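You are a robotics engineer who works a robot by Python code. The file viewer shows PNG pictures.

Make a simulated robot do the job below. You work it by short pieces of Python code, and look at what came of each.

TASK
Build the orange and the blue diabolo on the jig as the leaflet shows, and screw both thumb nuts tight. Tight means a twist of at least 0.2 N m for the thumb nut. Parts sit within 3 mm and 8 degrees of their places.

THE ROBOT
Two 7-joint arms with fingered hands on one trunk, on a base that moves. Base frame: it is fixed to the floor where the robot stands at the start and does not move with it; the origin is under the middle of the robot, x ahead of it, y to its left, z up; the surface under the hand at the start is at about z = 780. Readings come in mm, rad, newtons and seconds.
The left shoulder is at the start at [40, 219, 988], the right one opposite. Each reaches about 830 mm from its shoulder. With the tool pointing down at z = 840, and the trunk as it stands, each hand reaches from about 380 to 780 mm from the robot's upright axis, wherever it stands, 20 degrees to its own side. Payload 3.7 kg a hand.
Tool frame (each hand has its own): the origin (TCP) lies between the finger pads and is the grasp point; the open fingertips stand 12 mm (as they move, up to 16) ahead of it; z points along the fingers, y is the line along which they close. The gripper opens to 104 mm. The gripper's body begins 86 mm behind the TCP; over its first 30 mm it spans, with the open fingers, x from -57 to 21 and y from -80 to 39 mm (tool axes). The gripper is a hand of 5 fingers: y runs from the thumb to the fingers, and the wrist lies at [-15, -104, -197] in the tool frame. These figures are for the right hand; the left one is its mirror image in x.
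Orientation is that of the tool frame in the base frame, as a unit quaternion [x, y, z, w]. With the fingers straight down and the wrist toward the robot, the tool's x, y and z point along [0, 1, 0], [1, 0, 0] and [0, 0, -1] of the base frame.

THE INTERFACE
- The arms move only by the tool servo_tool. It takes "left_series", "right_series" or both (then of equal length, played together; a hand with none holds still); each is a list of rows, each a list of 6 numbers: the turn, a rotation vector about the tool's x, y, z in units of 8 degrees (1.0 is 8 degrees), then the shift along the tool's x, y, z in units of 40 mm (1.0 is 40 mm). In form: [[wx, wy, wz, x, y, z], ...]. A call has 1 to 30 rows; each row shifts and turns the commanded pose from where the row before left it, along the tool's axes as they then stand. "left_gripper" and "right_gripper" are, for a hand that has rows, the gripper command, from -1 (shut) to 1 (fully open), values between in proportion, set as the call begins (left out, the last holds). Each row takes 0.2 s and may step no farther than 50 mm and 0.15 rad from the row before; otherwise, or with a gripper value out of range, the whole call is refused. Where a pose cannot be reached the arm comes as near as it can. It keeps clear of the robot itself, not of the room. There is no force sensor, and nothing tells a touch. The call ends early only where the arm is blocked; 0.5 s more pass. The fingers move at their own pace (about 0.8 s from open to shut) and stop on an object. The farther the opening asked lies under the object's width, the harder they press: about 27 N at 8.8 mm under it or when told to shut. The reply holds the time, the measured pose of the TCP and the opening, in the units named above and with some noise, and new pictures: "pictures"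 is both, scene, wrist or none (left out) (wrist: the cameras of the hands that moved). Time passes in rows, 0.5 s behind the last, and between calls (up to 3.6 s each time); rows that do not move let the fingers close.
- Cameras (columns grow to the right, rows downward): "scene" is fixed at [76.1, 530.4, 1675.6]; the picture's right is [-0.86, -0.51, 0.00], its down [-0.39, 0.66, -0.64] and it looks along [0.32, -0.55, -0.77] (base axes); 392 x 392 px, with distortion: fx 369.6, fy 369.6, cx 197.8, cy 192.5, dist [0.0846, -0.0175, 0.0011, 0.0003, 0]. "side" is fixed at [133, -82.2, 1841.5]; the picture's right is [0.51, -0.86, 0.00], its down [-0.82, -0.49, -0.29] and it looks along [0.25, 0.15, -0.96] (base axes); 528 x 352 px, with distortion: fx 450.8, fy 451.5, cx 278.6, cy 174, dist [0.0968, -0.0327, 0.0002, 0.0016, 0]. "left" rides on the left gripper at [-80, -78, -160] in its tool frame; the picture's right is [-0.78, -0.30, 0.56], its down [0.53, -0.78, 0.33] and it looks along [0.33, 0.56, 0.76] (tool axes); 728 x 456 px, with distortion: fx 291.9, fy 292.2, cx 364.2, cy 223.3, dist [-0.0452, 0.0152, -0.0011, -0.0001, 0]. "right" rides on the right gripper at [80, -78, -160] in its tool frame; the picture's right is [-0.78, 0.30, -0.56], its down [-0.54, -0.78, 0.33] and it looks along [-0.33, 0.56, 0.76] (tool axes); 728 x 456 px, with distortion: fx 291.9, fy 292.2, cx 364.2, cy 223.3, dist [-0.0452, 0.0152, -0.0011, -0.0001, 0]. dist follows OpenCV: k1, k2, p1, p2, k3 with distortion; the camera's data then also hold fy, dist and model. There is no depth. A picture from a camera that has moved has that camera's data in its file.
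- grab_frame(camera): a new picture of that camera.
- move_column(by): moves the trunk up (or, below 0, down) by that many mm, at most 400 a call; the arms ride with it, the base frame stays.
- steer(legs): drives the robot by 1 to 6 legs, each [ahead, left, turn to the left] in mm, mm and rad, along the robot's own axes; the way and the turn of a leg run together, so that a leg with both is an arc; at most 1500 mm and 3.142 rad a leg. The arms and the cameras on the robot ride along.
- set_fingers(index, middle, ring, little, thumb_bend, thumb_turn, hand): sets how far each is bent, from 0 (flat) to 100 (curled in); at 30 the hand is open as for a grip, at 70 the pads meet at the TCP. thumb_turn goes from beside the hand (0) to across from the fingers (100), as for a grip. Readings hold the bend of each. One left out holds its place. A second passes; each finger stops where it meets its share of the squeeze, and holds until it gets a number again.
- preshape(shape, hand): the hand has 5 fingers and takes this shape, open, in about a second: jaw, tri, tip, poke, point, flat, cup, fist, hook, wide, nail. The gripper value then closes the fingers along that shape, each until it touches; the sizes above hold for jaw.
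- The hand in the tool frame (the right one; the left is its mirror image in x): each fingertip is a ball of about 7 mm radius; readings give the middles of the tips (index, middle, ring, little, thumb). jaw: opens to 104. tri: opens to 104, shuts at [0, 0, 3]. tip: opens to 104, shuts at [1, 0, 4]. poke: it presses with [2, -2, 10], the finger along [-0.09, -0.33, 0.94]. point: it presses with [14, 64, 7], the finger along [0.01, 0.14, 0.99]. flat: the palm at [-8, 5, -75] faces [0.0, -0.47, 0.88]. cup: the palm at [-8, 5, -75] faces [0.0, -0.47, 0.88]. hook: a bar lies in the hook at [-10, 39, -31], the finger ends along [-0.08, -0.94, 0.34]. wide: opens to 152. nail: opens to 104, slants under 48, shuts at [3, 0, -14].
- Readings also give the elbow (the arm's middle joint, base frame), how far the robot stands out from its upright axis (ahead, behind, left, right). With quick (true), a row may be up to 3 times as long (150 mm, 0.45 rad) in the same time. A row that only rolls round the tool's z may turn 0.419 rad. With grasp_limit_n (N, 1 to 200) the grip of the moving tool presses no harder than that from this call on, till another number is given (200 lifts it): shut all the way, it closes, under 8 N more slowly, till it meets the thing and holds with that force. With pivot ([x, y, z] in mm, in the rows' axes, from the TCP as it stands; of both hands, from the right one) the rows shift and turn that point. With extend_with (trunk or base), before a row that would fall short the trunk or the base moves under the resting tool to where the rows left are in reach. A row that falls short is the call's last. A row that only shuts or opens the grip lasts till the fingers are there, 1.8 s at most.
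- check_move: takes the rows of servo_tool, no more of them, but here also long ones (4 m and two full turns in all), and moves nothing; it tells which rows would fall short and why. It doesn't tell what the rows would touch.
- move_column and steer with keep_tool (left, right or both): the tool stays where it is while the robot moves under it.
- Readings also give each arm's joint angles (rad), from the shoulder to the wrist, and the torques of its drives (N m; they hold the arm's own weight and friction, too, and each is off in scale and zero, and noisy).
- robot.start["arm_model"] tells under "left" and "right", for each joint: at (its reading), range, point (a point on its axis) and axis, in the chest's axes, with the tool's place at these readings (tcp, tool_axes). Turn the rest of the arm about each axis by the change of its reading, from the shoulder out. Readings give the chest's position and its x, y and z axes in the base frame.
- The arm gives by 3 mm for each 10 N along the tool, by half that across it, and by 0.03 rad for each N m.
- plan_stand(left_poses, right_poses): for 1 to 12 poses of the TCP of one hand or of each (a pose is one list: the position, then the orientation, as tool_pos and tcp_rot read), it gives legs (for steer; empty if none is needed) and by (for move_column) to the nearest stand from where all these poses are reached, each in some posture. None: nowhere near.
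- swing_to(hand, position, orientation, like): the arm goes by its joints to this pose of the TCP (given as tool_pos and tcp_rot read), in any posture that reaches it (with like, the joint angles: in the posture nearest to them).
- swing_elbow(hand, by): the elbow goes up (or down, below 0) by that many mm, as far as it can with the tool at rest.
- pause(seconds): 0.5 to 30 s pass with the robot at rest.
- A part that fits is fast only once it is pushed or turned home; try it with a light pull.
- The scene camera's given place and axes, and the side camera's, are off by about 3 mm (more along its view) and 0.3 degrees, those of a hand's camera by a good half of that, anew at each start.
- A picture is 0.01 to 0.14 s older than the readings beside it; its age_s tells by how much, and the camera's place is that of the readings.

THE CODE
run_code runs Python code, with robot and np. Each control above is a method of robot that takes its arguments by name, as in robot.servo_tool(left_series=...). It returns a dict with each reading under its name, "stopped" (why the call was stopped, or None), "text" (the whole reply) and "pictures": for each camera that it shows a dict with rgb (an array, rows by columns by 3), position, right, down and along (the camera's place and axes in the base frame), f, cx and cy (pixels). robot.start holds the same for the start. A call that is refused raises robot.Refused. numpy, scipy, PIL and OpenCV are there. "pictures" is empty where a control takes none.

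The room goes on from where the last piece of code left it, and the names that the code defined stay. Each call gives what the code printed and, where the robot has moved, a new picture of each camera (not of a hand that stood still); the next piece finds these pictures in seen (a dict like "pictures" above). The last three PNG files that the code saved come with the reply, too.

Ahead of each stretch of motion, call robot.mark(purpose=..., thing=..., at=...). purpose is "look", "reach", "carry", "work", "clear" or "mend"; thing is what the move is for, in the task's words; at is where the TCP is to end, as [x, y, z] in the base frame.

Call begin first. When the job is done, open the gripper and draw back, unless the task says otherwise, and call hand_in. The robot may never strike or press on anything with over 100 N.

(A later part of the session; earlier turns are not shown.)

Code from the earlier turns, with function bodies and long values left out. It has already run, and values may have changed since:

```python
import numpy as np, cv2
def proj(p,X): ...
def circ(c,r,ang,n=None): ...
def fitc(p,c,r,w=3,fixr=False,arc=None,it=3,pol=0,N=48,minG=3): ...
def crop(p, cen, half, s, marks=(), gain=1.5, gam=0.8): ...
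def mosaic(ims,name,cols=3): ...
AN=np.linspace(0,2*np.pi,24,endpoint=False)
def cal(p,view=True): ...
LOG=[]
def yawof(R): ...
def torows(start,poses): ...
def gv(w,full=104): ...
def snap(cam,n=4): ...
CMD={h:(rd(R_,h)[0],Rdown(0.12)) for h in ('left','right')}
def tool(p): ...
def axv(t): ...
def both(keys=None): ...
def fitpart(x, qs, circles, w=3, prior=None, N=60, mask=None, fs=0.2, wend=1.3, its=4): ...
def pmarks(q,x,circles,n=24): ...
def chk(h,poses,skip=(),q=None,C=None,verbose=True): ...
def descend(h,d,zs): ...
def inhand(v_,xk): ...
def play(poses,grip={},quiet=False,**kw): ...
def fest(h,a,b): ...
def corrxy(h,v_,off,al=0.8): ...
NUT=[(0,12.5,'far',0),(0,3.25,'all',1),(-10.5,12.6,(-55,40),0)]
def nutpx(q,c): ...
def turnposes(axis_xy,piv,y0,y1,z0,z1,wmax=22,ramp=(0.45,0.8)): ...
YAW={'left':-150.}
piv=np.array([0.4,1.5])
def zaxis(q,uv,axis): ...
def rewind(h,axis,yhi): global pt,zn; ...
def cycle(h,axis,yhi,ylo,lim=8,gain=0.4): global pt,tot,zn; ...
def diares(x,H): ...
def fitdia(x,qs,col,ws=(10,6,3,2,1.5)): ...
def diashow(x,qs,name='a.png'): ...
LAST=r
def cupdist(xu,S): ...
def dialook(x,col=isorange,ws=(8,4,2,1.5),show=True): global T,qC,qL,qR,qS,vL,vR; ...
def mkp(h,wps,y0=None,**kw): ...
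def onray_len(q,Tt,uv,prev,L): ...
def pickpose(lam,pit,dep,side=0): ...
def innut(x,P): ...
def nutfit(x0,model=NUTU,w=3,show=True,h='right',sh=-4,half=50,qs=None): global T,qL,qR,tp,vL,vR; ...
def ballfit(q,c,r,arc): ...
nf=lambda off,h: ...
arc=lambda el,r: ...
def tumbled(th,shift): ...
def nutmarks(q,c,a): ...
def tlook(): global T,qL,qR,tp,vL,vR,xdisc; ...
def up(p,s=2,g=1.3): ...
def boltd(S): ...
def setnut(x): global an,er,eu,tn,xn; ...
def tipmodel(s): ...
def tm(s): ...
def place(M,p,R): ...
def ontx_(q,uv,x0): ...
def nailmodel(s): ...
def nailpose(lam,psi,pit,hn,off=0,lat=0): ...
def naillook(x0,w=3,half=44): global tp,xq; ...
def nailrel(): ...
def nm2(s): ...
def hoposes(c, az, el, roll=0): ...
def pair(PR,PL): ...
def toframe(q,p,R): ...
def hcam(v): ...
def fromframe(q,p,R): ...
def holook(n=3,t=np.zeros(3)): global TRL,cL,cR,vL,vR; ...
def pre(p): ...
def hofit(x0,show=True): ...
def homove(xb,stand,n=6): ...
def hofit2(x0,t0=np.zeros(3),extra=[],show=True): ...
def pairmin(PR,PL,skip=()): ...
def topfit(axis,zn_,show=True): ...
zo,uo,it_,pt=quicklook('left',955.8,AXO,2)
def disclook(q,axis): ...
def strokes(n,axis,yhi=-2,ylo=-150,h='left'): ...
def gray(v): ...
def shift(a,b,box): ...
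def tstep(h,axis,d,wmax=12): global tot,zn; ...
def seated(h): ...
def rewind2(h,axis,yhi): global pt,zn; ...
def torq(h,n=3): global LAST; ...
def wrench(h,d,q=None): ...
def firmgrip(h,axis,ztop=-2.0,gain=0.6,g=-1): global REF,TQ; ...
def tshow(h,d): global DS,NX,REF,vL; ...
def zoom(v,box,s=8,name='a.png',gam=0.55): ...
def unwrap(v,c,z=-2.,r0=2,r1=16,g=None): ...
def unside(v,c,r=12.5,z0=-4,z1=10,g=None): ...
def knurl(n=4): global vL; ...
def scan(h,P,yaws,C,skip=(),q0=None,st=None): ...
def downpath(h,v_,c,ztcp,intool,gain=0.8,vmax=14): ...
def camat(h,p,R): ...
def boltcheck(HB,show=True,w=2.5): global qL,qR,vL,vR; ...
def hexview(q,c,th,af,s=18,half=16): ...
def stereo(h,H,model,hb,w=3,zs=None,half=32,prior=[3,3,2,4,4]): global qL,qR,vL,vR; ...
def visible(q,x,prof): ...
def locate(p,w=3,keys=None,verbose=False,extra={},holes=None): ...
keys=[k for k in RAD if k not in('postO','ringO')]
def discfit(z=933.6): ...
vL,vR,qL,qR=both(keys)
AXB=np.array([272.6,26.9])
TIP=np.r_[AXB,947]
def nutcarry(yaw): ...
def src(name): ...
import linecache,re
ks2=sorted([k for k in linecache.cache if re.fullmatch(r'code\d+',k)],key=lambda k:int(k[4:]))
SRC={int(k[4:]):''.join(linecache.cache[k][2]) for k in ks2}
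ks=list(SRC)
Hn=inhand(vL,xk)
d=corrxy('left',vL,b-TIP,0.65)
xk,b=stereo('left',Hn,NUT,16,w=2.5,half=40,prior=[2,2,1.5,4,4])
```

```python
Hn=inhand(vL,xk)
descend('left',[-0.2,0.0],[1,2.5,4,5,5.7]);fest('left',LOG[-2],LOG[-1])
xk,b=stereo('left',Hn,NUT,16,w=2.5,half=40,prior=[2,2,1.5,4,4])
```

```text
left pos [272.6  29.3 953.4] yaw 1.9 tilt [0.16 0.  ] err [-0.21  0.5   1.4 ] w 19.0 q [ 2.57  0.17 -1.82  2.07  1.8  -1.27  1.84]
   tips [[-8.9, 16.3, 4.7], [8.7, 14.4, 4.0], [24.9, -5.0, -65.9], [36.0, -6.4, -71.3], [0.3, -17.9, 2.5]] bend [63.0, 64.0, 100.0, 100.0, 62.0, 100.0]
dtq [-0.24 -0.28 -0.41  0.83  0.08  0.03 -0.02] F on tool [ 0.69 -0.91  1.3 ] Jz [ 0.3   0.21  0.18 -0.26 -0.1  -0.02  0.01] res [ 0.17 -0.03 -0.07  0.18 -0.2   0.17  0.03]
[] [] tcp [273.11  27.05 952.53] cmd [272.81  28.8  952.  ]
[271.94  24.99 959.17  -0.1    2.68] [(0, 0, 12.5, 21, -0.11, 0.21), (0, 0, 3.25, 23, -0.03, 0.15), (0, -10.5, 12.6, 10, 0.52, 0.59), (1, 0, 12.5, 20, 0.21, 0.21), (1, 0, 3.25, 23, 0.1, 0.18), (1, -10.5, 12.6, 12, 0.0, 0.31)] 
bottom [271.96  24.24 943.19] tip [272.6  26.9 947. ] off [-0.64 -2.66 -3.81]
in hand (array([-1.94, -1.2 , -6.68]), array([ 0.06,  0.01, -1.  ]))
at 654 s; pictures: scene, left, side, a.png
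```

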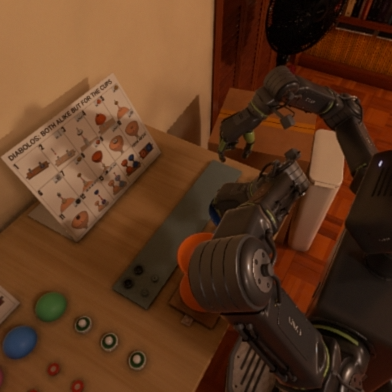

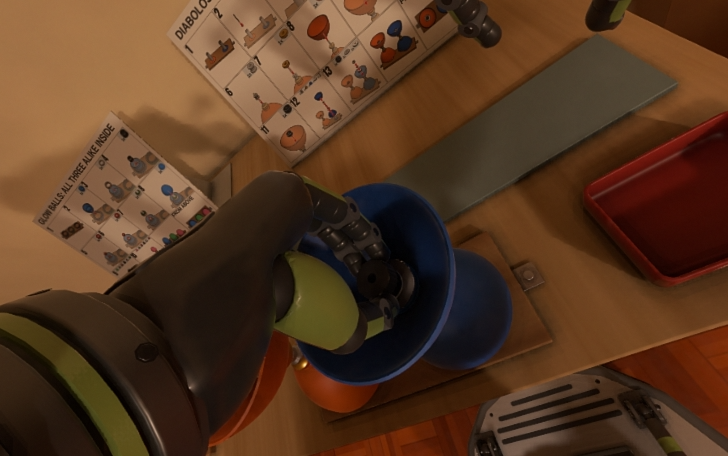

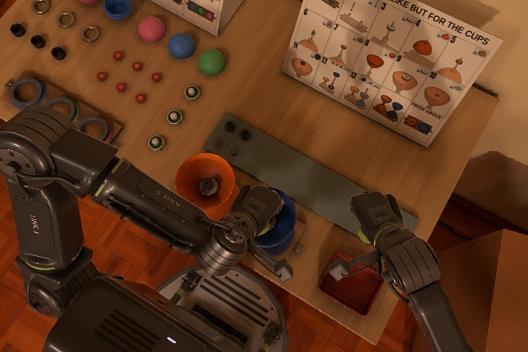

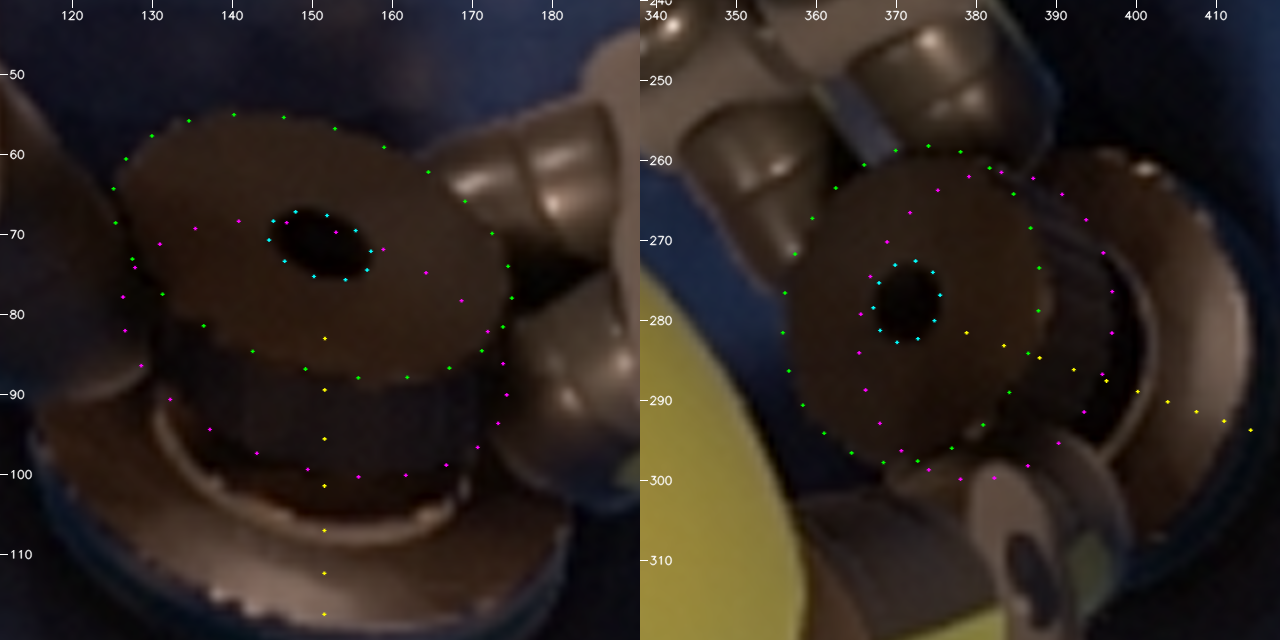

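```python
for k in range(3):
    vL,vR,qL,qR=both(keys)
    print('R',qR['position'].round(2),tool(vR)[0].round(2),vR['hull'],'L',tool(vL)[0].round(2),vL['hull'])
    x0=np.r_[AXB,957,0,0];x,info=fitpart(x0,[qR,qL],NUT,w=3,prior=(x0,[3,3,3,4,4]))
    uo=nutpx(qR,x[:3]);print(x,inhand(vL,x)[0],uo,zaxis(qR,uo,AXB))
    q=hcam(vL);xh0=np.array([-0.8,0,-4.,0,0])
    f=fitc(q,xh0[:3],3.25,4,pol=1,N=32);print('hole in tool at z=-4',f[0])
xd_=discfit()
```

```text
R [ 241.81 -133.46 1131.64] [ 354.35 -133.38  972.68] {'Blow': 54, 'Bup': 22} L [273.11  27.04 952.53] {'Olow': 31, 'Oup': 25, 'Blow': 41, 'Bup': 44}
[272.08  25.11 958.97   0.22   2.62] [-1.82 -1.05 -6.47] [151.25  71.15] 957.1847517219406
hole in tool at z=-4 [-0.63 -0.04 -4.  ]
R [ 241.44 -133.27 1132.2 ] [ 354.09 -133.4   973.32] {'Blow': 52, 'Bup': 20} L [273.11  27.04 952.53] {'Olow': 31, 'Oup': 25, 'Blow': 40, 'Bup': 44}
[271.86  24.91 959.64   0.32   2.52] [-2.   -1.27 -7.15] [151.22  71.17] 957.5908470227168
hole in tool at z=-4 [-0.62 -0.06 -4.  ]
R [ 241.6  -133.21 1131.9 ] [ 354.2  -133.31  972.98] {'Blow': 53, 'Bup': 21} L [273.11  27.04 952.55] {'Olow': 31, 'Oup': 26, 'Blow': 41, 'Bup': 44}
[271.95  25.04 959.26  -0.3    2.71] [-1.88 -1.18 -6.74] [151.22  71.16] 957.3589671695984
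hole in tool at z=-4 [-0.62 -0.04 -4.  ]
disc [272.2   25.55 936.79  -0.02  -0.  ] [(0, 0, 18.9, 27, 0.02, 0.21), (1, 0, 18.9, 26, -0.01, 0.34)]
at 654 s; pictures: none, as the robot has not moved
```

```python
qR0=qR
d_=qR['position'][:2]-AXB;az=np.degrees(np.arctan2(d_[1],d_[0]));ARC=(az-75,az+75)
def relnut(n=4,z=956.5):
    global vR,qR
    vR=snap('right',n);vR['dv']=vR0['dv'].copy()
    for k in('position','right','down','along'): vR[k]=vR0[k]
    qR=cal(vR)
    dc,wc=disclook(qR,DC0);uo=nutpx(qR,np.r_[dc,z]);return dc,wc,uo,zaxis(qR,uo,dc),zaxis(qR,uo,wc)
vR0=vR
# aim the disc search at where this camera sees it
DC0=fitc(qR,np.r_[AXB,934.2],18.9,4,fixr=True,arc=ARC,N=40)[0][:2];print(DC0)
for k in range(3): print(relnut())
p0,R=CMD['left'];pv1=np.array([-0.6,0.0]);AX=(p0+R@np.r_[pv1,0])[:2];print(AX)
ps=turnposes(0.5*(AX+AXB),pv1,yawof(R),-167,p0[2]-0.2,p0[2]-0.9,wmax=14)
w_,sim=chk('left',ps)
robot.mark(purpose='work',thing='thumb nut',at=[273,27,951])
play({'left':ps});fest('left',LOG[-2],LOG[-1]);YAW['left']=-167.;tot=169
o=relnut();print(o)
vL=snap('left',3);locate(vL,keys=keys);qL=cal(vL);print(tool(vL)[0],CMD['left'][0],fitc(hcam(vL),np.array([-0.6,0,-4.]),3.25,4,pol=1,N=32)[0])
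mosaic([crop(qR,proj(qR,np.r_[o[0],948])[0],44,9,pmarks(qR,np.r_[o[0],o[3],0,0],NUT)+[proj(qR,circ(np.r_[o[0],934.2],18.9,AN))],2.4),crop(qL,(378,280),44,9,[],2.4)],'a.png')
```

```text
[272.52  27.49]
(array([272.51,  27.49]), array([272.3 ,  28.62]), array([151.22,  71.19]), np.float64(956.7346034503412), np.float64(955.5899836457461))
(array([272.58,  27.45]), array([272.29,  28.61]), array([151.24,  71.16]), np.float64(956.7901359448663), np.float64(955.6283522551361))
(array([272.58,  27.49]), array([272.26,  28.63]), array([151.25,  71.15]), np.float64(956.7621636913772), np.float64(955.6258721598623))
[272.84  28.2 ]
left rows 14 ikerr 0.0 margin 0.17 {'B': (2, 6, 43), 'O': (23, 6, 40), 'arm': (46,), 'table': (147, 12, 4)}
left pos [271.5  27.9 952.3] yaw -166.9 tilt [-0.43 -0.54] err [-1.35  0.93  1.2 ] w 19.9 q [ 1.77  0.13 -1.3   1.38  2.4  -1.84 -1.4 ]
   tips [[-8.9, 16.3, 4.7], [8.1, 13.8, 3.7], [24.9, -5.0, -65.9], [36.0, -6.4, -71.3], [-1.1, -18.6, 3.1]] bend [64.0, 65.0, 100.0, 100.0, 61.0, 100.0]
dtq [ 5.98 -2.09  1.8   3.37  1.06  0.02 -0.03] F on tool [ 10.23  -1.49 -11.6 ] Jz [ 0.3   0.05  0.28 -0.07  0.1   0.01  0.01] res [ 2.88 -0.59 -1.81  1.74 -1.95  0.36 -0.38]
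(array([273.5 ,  27.71]), array([271.89,  28.82]), array([157.88,  71.48]), np.float64(957.4516564493606), np.float64(956.648708053956))
[273.3  28.2 952.5] [272.85  26.97 951.1 ] [-0.86 -0.09 -4.  ]
at 657 s; pictures: scene, left, side, a.png
```

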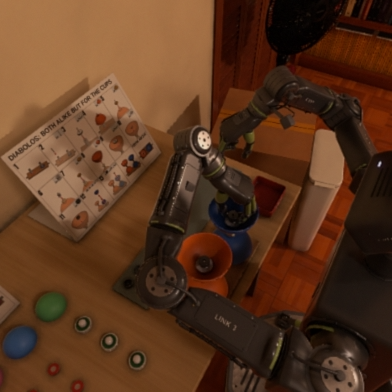

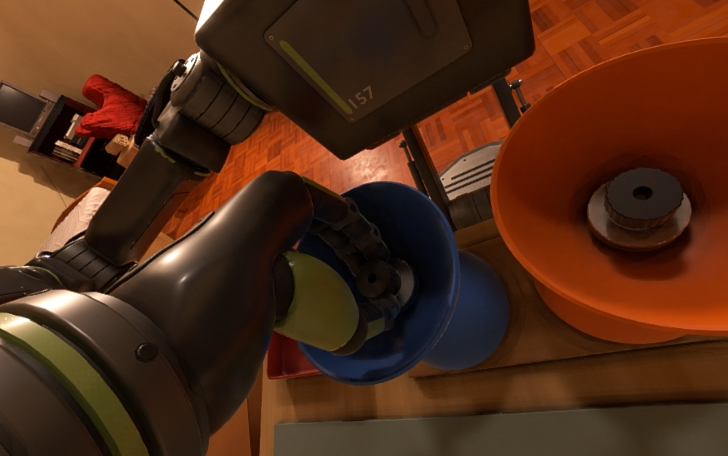

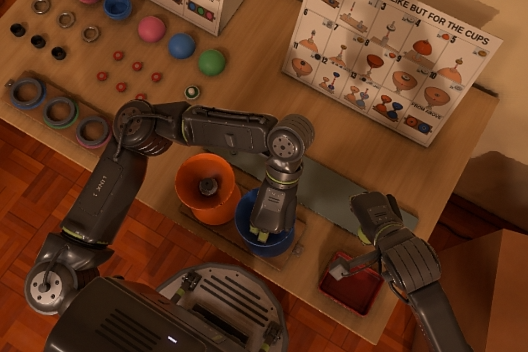

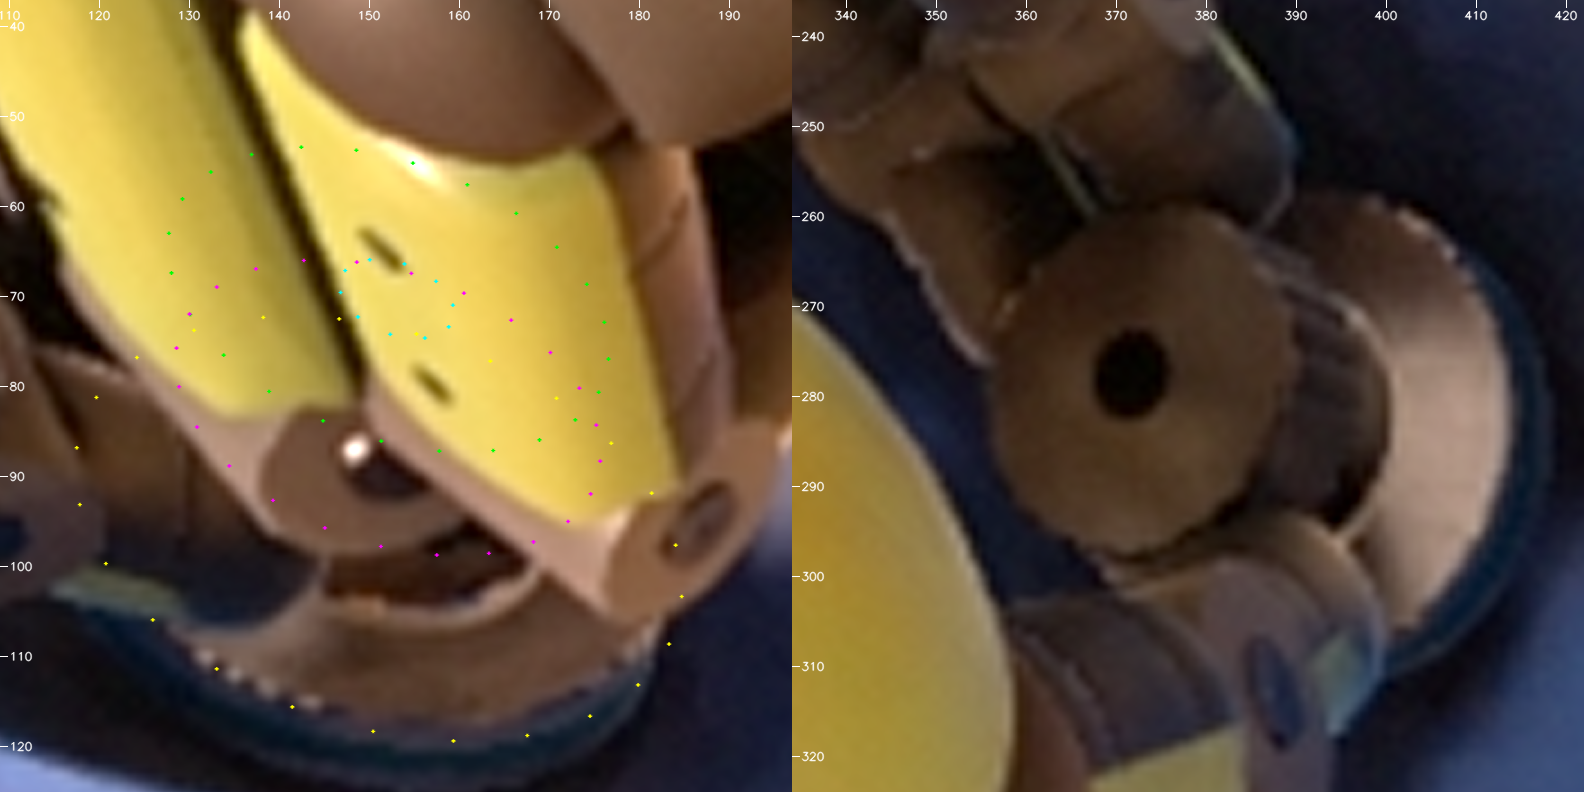

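```python
def quicklook(h,z,axis,n=3):
    global vL,qL,DCN
    dc,wc,uo,zo,zw=relnut(max(n,3),z+0.2);DCN=dc;zo=zo-0.2
    vL=snap('left',1);locate(vL,keys=keys);qL=cal(vL)
    c=np.r_[axis,z];fh=fitc(qL,c,3.25,4,pol=1,N=32)[0];T=tool(vL);it_=T[1].T@(fh-T[0])
    print('   disc',dc.round(2),'washer',wc.round(2),'zw %.2f'%(zw+0.95))
    return zo,uo,it_,c-T[1]@it_
zn=956.5-tot/360+0.43
CMD['left']=(CMD['left'][0].copy(),CMD['left'][1])
p0,R=CMD['left']
ps=[(p0,R)]+turnposes(AXB+[0,0.9],piv,-167,2,p0[2]+0.8,956.0-2.9,wmax=23,ramp=(0.55,))
w_,sim=chk('left',ps)
play({'left':ps},{'left':gv(33)});YAW['left']=2.
zo,uo,it_,pt=quicklook('left',956.1,AXB);print(zo,uo,it_,pt,CMD['left'][0])
mosaic([crop(qR,proj(qR,np.r_[DCN,948])[0],44,9,pmarks(qR,np.r_[DCN,zo+.2,0,0],NUT)+[proj(qR,circ(np.r_[DCN,934.2],18.9,AN))],2.4),crop(qL,(378,280),44,9,[],2.4)],'a.png')
```

```text
left rows 10 ikerr 0.0 margin 0.17 {'B': (2, 0, 43), 'O': (22, 4, 40), 'arm': (34,), 'table': (146, 0, 4)}
Traceback (most recent call last):
  File "code343", line 13, in <module>
    play({'left':ps},{'left':gv(33)});YAW['left']=2.
    ~~~~^^^^^^^^^^^^^^^^^^^^^^^^^^^^^
  File "code65", line 9, in play
    r=_play(poses,grip,quiet,**kw)
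Refused: row 2 steps farther than a row can; nothing moved
at 657 s; pictures: scene, side
```

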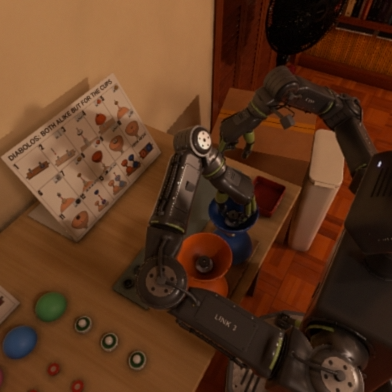

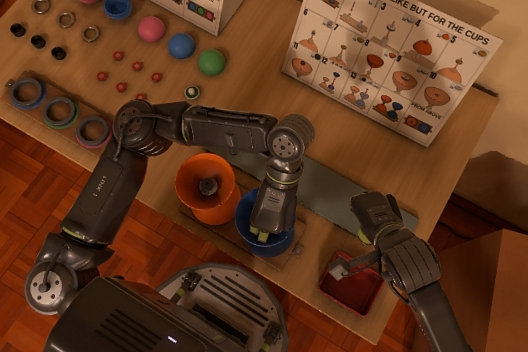

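```python
p0,R=CMD['left'];print(p0,yawof(R))
ax=AXB+[0,0.9];z0=p0[2]+1.3
pa=np.r_[ax,z0]-R@np.r_[piv,0];print(pa-p0)
ps=[(p0+0.2*(pa-p0),R),(pa,R)]+turnposes(ax,piv,-167,2,z0,z0+0.4,wmax=23,ramp=(0.55,))
print(np.round(torows(CMD['left'],ps),3))
play({'left':ps},{'left':gv(33)});YAW['left']=2.
zo,uo,it_,pt=quicklook('left',956.1,AXB);print(zo,uo,it_,pt,CMD['left'][0])
mosaic([crop(qR,proj(qR,np.r_[DCN,948])[0],44,9,pmarks(qR,np.r_[DCN,zo+.2,0,0],NUT)+[proj(qR,circ(np.r_[DCN,934.2],18.9,AN))],2.4),crop(qL,(378,280),44,9,[],2.4)],'a.png')
```

```text
[272.85  26.97 951.1 ] -167.0
[1.12 1.56 1.3 ]
[[ 0.    0.    0.   -0.01 -0.01 -0.01]
 [ 0.    0.    0.   -0.03 -0.03 -0.03]
 [ 0.    0.   -1.43 -0.01  0.   -0.  ]
 [ 0.    0.   -2.61 -0.01  0.01 -0.  ]
 [ 0.    0.   -2.61 -0.01  0.01 -0.  ]
 [ 0.    0.   -2.61 -0.01  0.01 -0.  ]
 [ 0.    0.   -2.61 -0.01  0.01 -0.  ]
 [ 0.    0.   -2.61 -0.01  0.01 -0.  ]
 [ 0.    0.   -2.61 -0.01  0.01 -0.  ]
 [ 0.    0.   -2.61 -0.01  0.01 -0.  ]
 [ 0.    0.   -1.43 -0.01  0.   -0.  ]]
left pos [271.7  29.6 951.3] yaw 2.3 tilt [ 0.   -0.16] err [ 0.59  2.25 -1.5 ] w 34.1 q [ 2.6   0.17 -1.85  2.07  1.83 -1.24  1.84]
   tips [[-9.1, 24.2, 4.0], [7.7, 24.2, 4.7], [25.6, -6.9, -55.8], [35.9, -7.6, -62.7], [-0.3, -24.9, 2.1]] bend [57.0, 57.0, 95.0, 96.0, 56.0, 100.0]
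   disc [271.52  26.5 ] washer [272.71  27.33] zw 956.08
956.0559404316648 [151.53  73.31] [-1.88  0.19 -4.04] [272.34  28.79 952.06] [271.11  27.35 952.8 ]
at 660 s; pictures: scene, left, side, a.png
```

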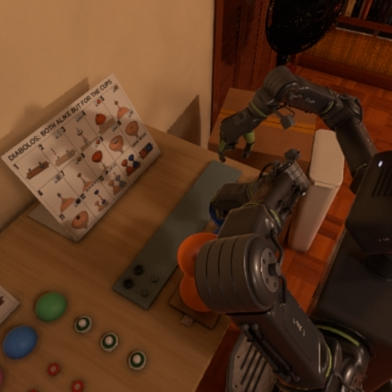

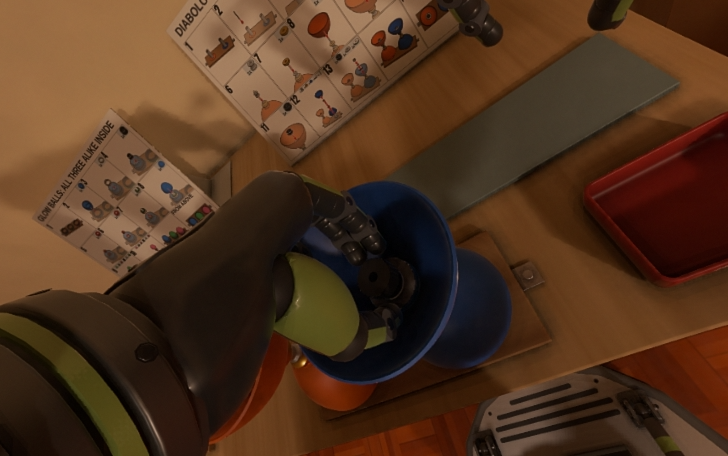

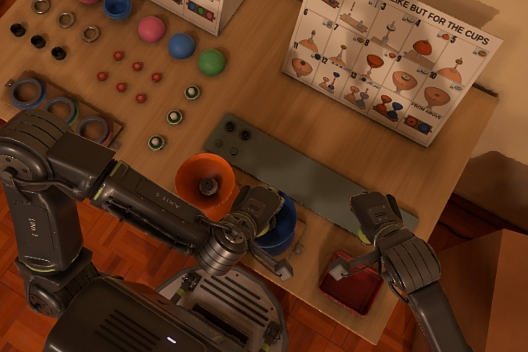

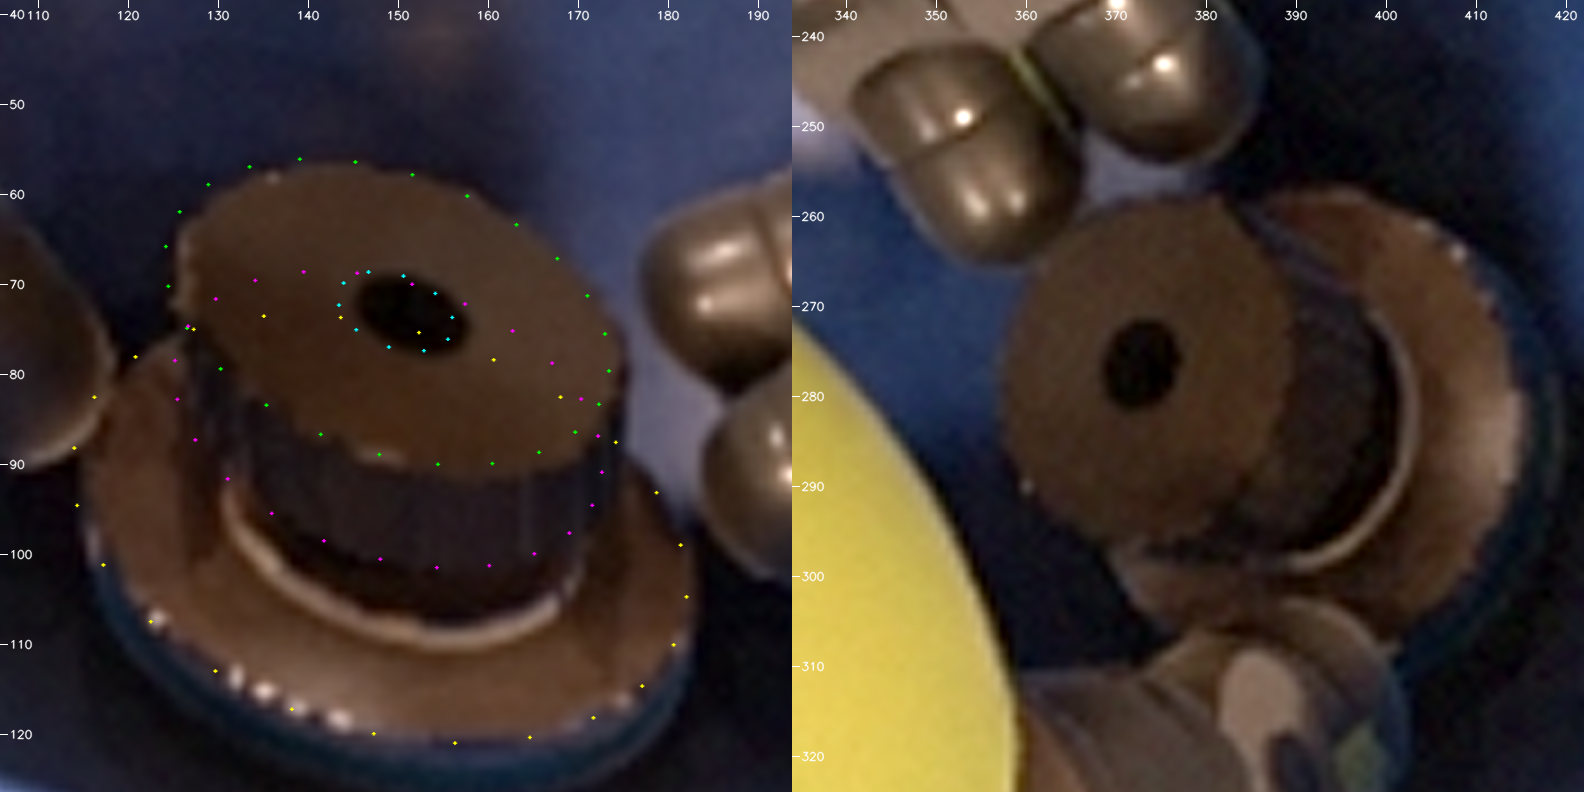

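```python
zn=zo;SL=[];ZL=[(tot,zo)]
def strokes(n,axis,yhi=2,ylo=-167,h='left'):
    for k in range(n):
        r=cycle(h,axis,yhi,ylo)
        if not 16.5<r[h+'_width']<23 or r[h+'_joint torques'][6]<-0.04 or r['stopped']: print('CHECK');return False
        ZL.append((tot,rewind(h,axis,yhi)))
        if abs(ZL[-1][1]+tot/360-956.5)>0.7: print('OFF LINE');return False
    return True
strokes(4,AXB)
print([(t,round(z+t/360,2)) for t,z in ZL])
def showB():
    mosaic([crop(qR,proj(qR,np.r_[DCN,948])[0],44,9,pmarks(qR,np.r_[DCN,ZL[-1][1]+.2,0,0],NUT)+[proj(qR,circ(np.r_[DCN,934.2],18.9,AN))],2.4),crop(qL,(378,280),44,9,[],2.4)],'a.png')
showB()
```

```text
fwd 663.1 [ 0.7  0.3 -1.2] yaw -167.1 19.1 [0.35, 0.2, 0.1] tips [-8.1  8.9 -0.1] [ 17.3  13.7 -17.4] None
   disc [271.14  26.33] washer [271.99  27.2 ] zw 955.76
   tot 338.0 z 955.71 [150.88  73.87] in tool [-0.25  1.77 -3.93] true-cmd [-0.28  0.65 -0.97]
fwd 669.9 [-0.7 -0.8  0. ] yaw -167.1 20.1 [0.53, 0.13, 0.12] tips [-8.5  8.5  0.4] [ 15.2  14.9 -19.8] None
   disc [271.2   26.66] washer [272.12  27.66] zw 955.02
   tot 507.0 z 955.13 [151.01  74.16] in tool [ 0.77  0.86 -3.63] true-cmd [ 0.67 -0.34 -0.66]
fwd 676.7 [ 0.2 -0.7 -0.3] yaw -166.9 16.7 [0.49, 0.19, 0.09] tips [-9.4  8.8  1.5] [ 13.9  15.7 -17.5] None
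   disc [271.13  26.84] washer [272.37  27.37] zw 954.71
   tot 676.0 z 954.39 [151.    74.81] in tool [-0.03  2.07 -3.78] true-cmd [-0.56  0.44 -0.81]
fwd 683.1 [ 0.  -0.6 -0.4] yaw -167.1 19.0 [0.64, 0.12, 0.11] tips [-9.4  7.5  0.6] [ 14.8  15.6 -17.8] None
   disc [271.27  26.42] washer [272.41  27.31] zw 954.07
   tot 845.0 z 954.10 [151.2   75.67] in tool [-0.04  0.76 -3.22] true-cmd [ 0.72  0.48 -0.24]
[(169, np.float64(956.53)), (338.0, np.float64(956.65)), (507.0, np.float64(956.53)), (676.0, np.float64(956.27)), (845.0, np.float64(956.45))]
at 686 s; pictures: scene, side, a.png
```

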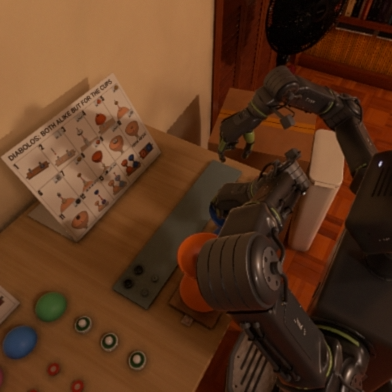

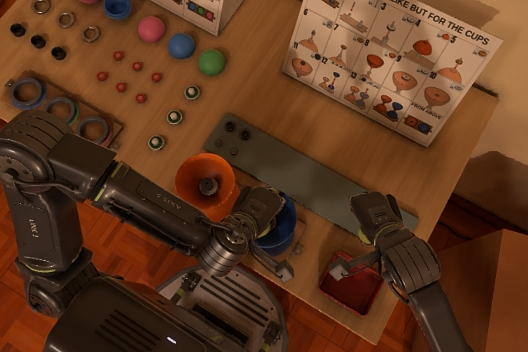

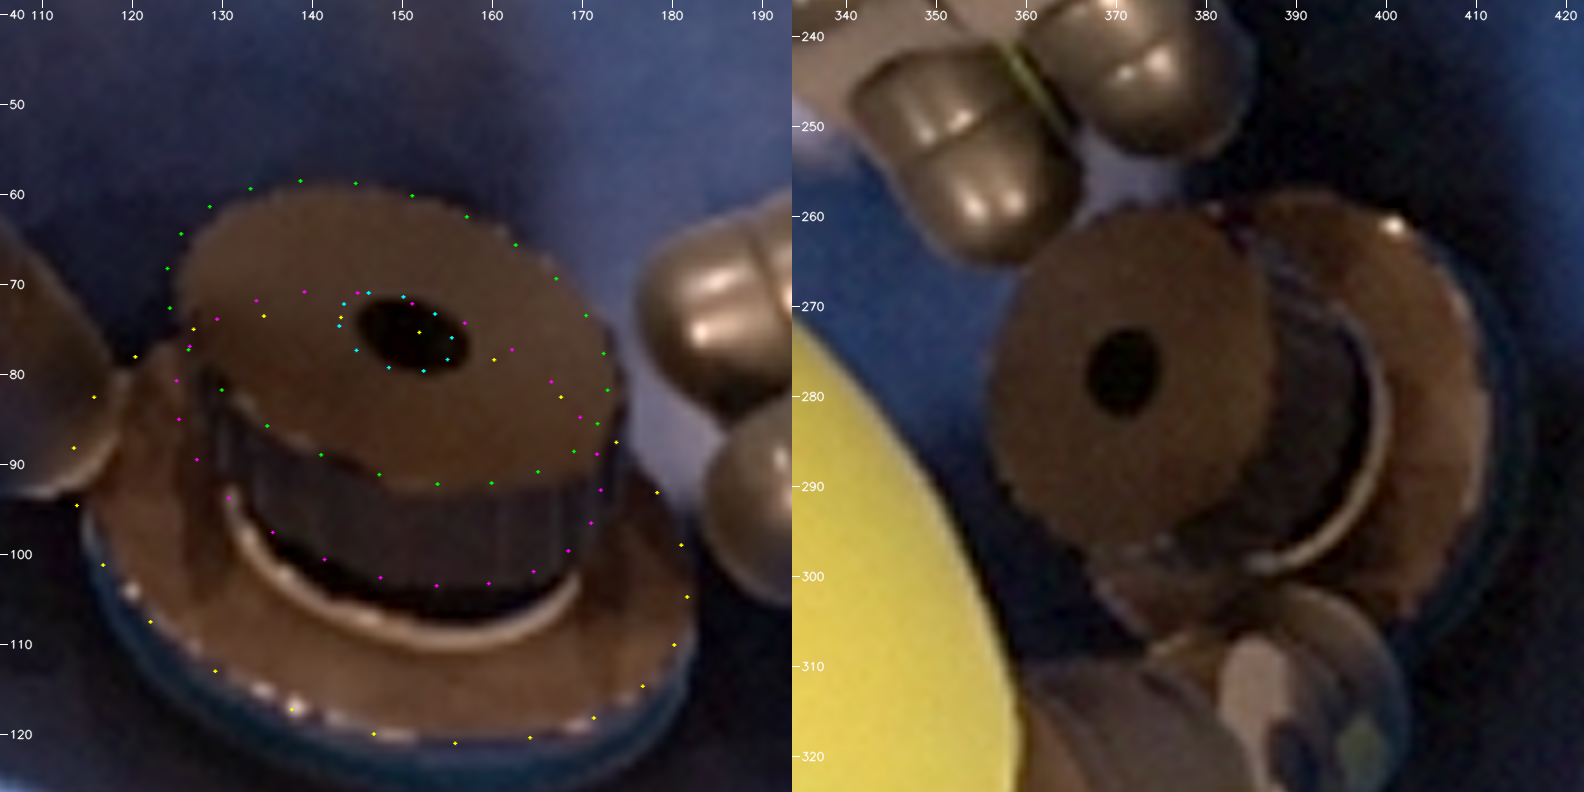

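```python
strokes(3,AXB)
print([(t,round(z+t/360,2)) for t,z in ZL])
showB()
```

```text
fwd 689.5 [ 1.1 -1.7  1. ] yaw -167.3 20.4 [0.53, 0.21, 0.1] tips [-8.1  8.8  0. ] [ 15.3  15.8 -17.8] None
   disc [271.85  26.58] washer [271.72  27.52] zw 953.87
   tot 1014.0 z 953.71 [150.6   75.67] in tool [ 0.2   1.27 -3.36] true-cmd [ 0.24  0.21 -0.39]
fwd 695.9 [-0.4 -1.1  0. ] yaw -167.2 17.6 [0.42, 0.23, 0.11] tips [-9.3  8.6 -0.8] [ 14.3  14.5 -19.4] None
   disc [271.32  26.65] washer [272.29  27.47] zw 953.17
   tot 1183.0 z 953.10 [151.11  76.52] in tool [ 1.13  1.13 -3.32] true-cmd [ 0.4  -0.7  -0.35]
fwd 702.4 [-1.5 -0.9  0.8] yaw -167.2 18.2 [0.58, 0.29, 0.11] tips [-9.6  8.8 -1.2] [ 16.2  16.9 -16.8] None
   disc [271.49  25.88] washer [272.6   26.69] zw 952.83
   tot 1352.0 z 952.78 [151.35  77.85] in tool [ 0.16  2.04 -3.74] true-cmd [-0.52  0.24 -0.78]
[(169, np.float64(956.53)), (338.0, np.float64(956.65)), (507.0, np.float64(956.53)), (676.0, np.float64(956.27)), (845.0, np.float64(956.45)), (1014.0, np.float64(956.52)), (1183.0, np.float64(956.39)), (1352.0, np.float64(956.54))]
at 706 s; pictures: scene, side, a.png
```

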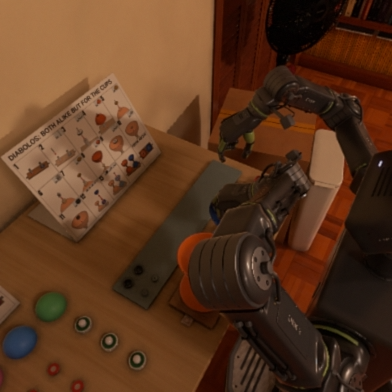

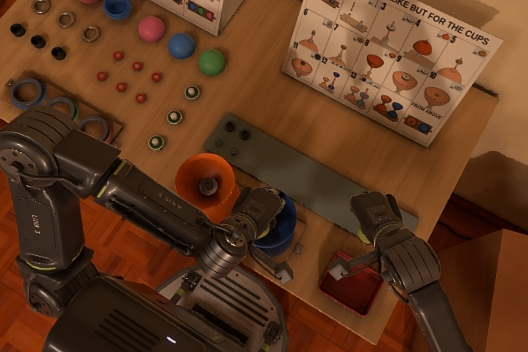

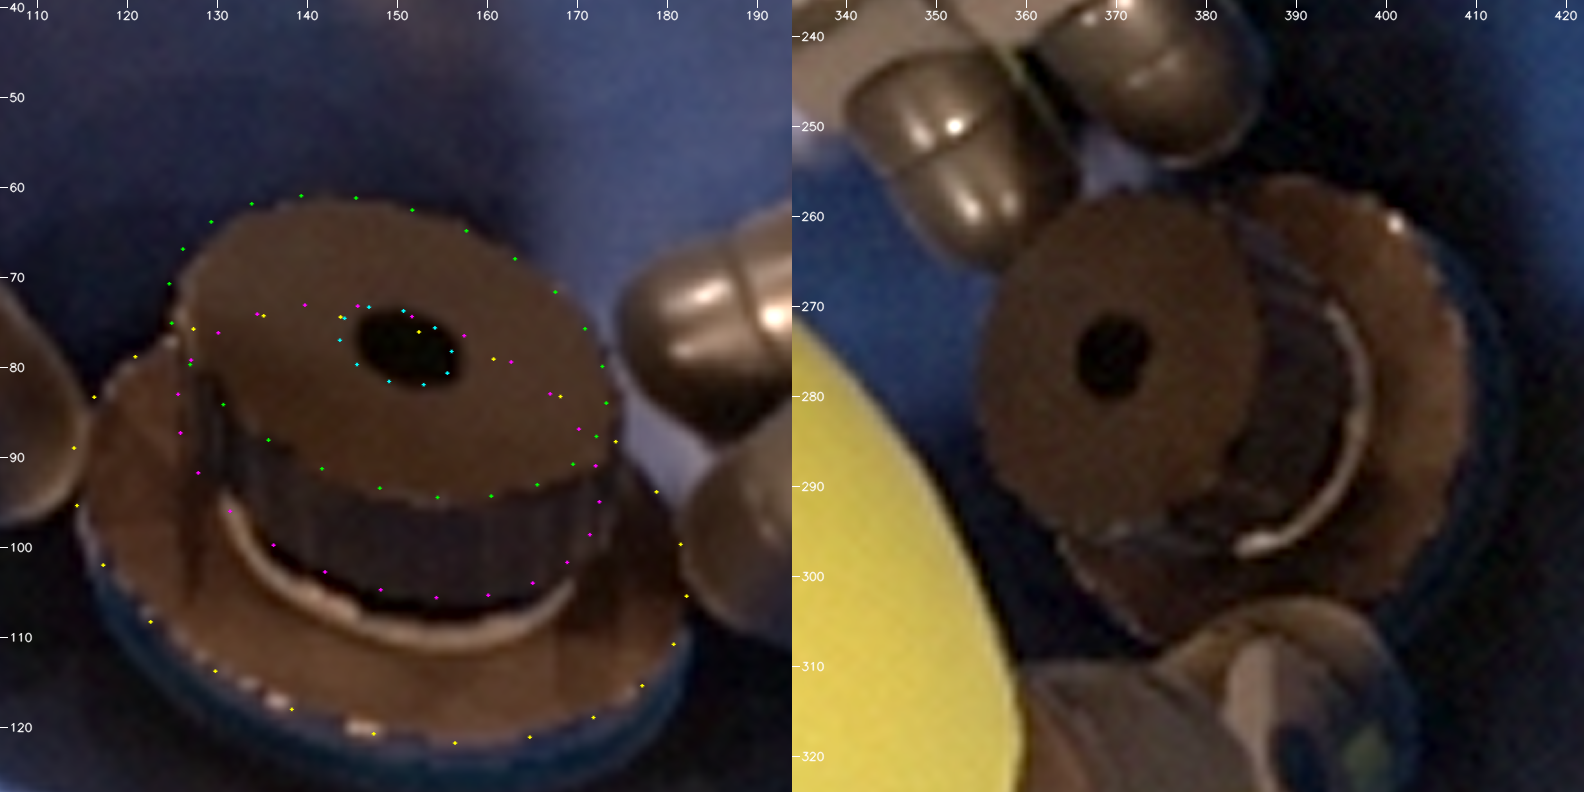

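```python
r=cycle('left',AXB,2,-160)
ok=16<r['left_width']<23 and r['left_joint torques'][6]>-0.04 and not r['stopped']
vL=snap('left',2);f=fitc(hcam(vL),np.array([0.3,1.3,-3.]),3.25,4,pol=1,N=32)[0];print(ok,f)
if ok and np.linalg.norm(f[:2]-[0.3,1.3])<3:
    zn=956.5-tot/360
    ZL.append((tot,rewind2('left',AXB,2)));showB()
else: zoom(vL,(320,210,440,340))
```

```text
fwd 709.1 [ 0.5  0.  -1.3] yaw -160.5 18.8 [0.39, 0.24, 0.0] tips [-8.3  9.2 -0.8] [ 16.1  15.4 -18.1] None
True [ 0.91  1.18 -3.  ]
   disc [271.62  26.64] washer [272.68  27.18] zw 952.62
   tot 1514.0 z 952.27 (line 952.29) [151.38  77.48] in tool [ 0.77  2.27 -3.07] true-cmd [-0.75 -0.38 -0.16] t7 0.04
at 712 s; pictures: scene, side, a.png
```

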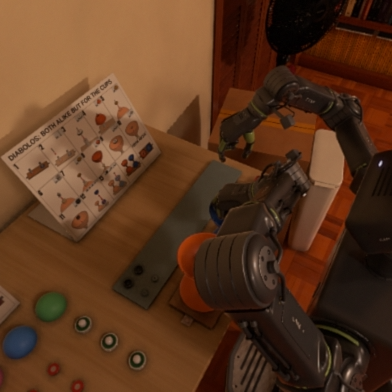

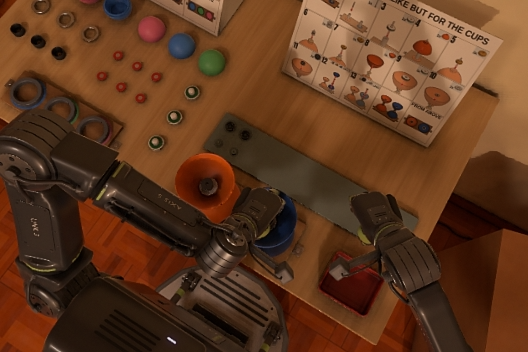

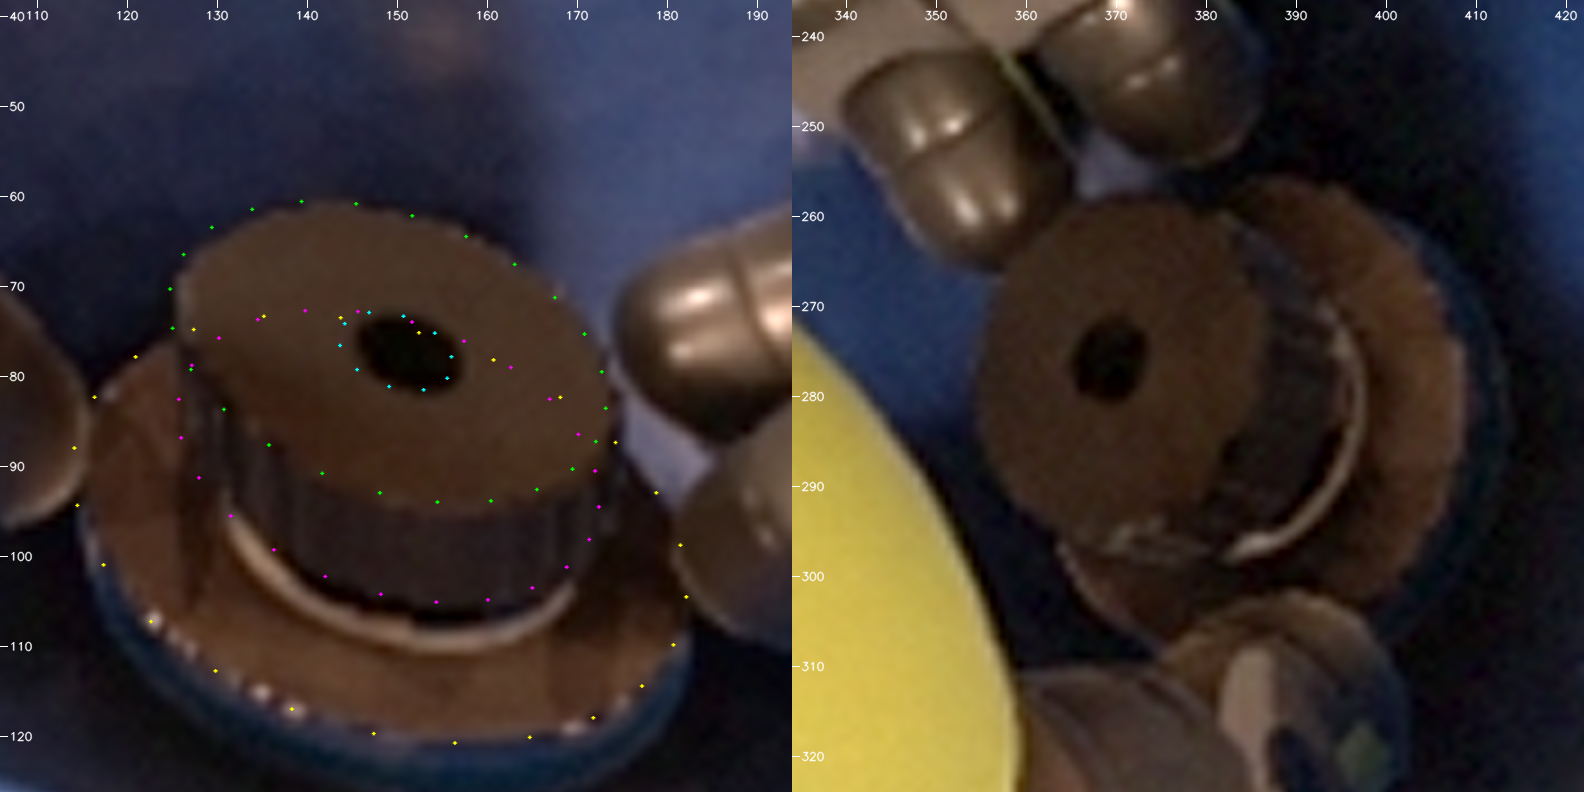

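```python
NX=np.array([0.3,1.3])
firmgrip('left',AXB)
NX0=NX.copy();KN=[];knurl()
print(LAST['left_joint torques'],LAST['left_fingertips'],LAST['left_bend'])
print(relnut(z=952.4))
```

```text
tot 1514 yaw 1.6 (2.0) w 19.9 t4-7 [-4.11, -0.73, -0.09, 0.12] nut [3.1 4.2] {'thumb': [0.0, 0.0], 'mid': [0.0, 0.0], 'idx': [0.0, 0.0]} x [-10.4   8.6  -0.2]
[8.86, 4.47, 2.95, -4.11, -0.73, -0.09, 0.12] [[-10.4, 14.5, 3.7], [8.6, 18.0, 2.0], [24.7, -6.3, -63.8], [36.9, -5.8, -69.7], [-0.2, -14.4, 2.2]] [64.0, 62.0, 100.0, 100.0, 63.0, 100.0]
(array([273.56,  27.82]), array([273.56,  28.33]), array([153.64,  75.86]), np.float64(952.6590079301882), np.float64(952.1162952488135))
at 714 s; pictures: scene, left, side, a.png
```

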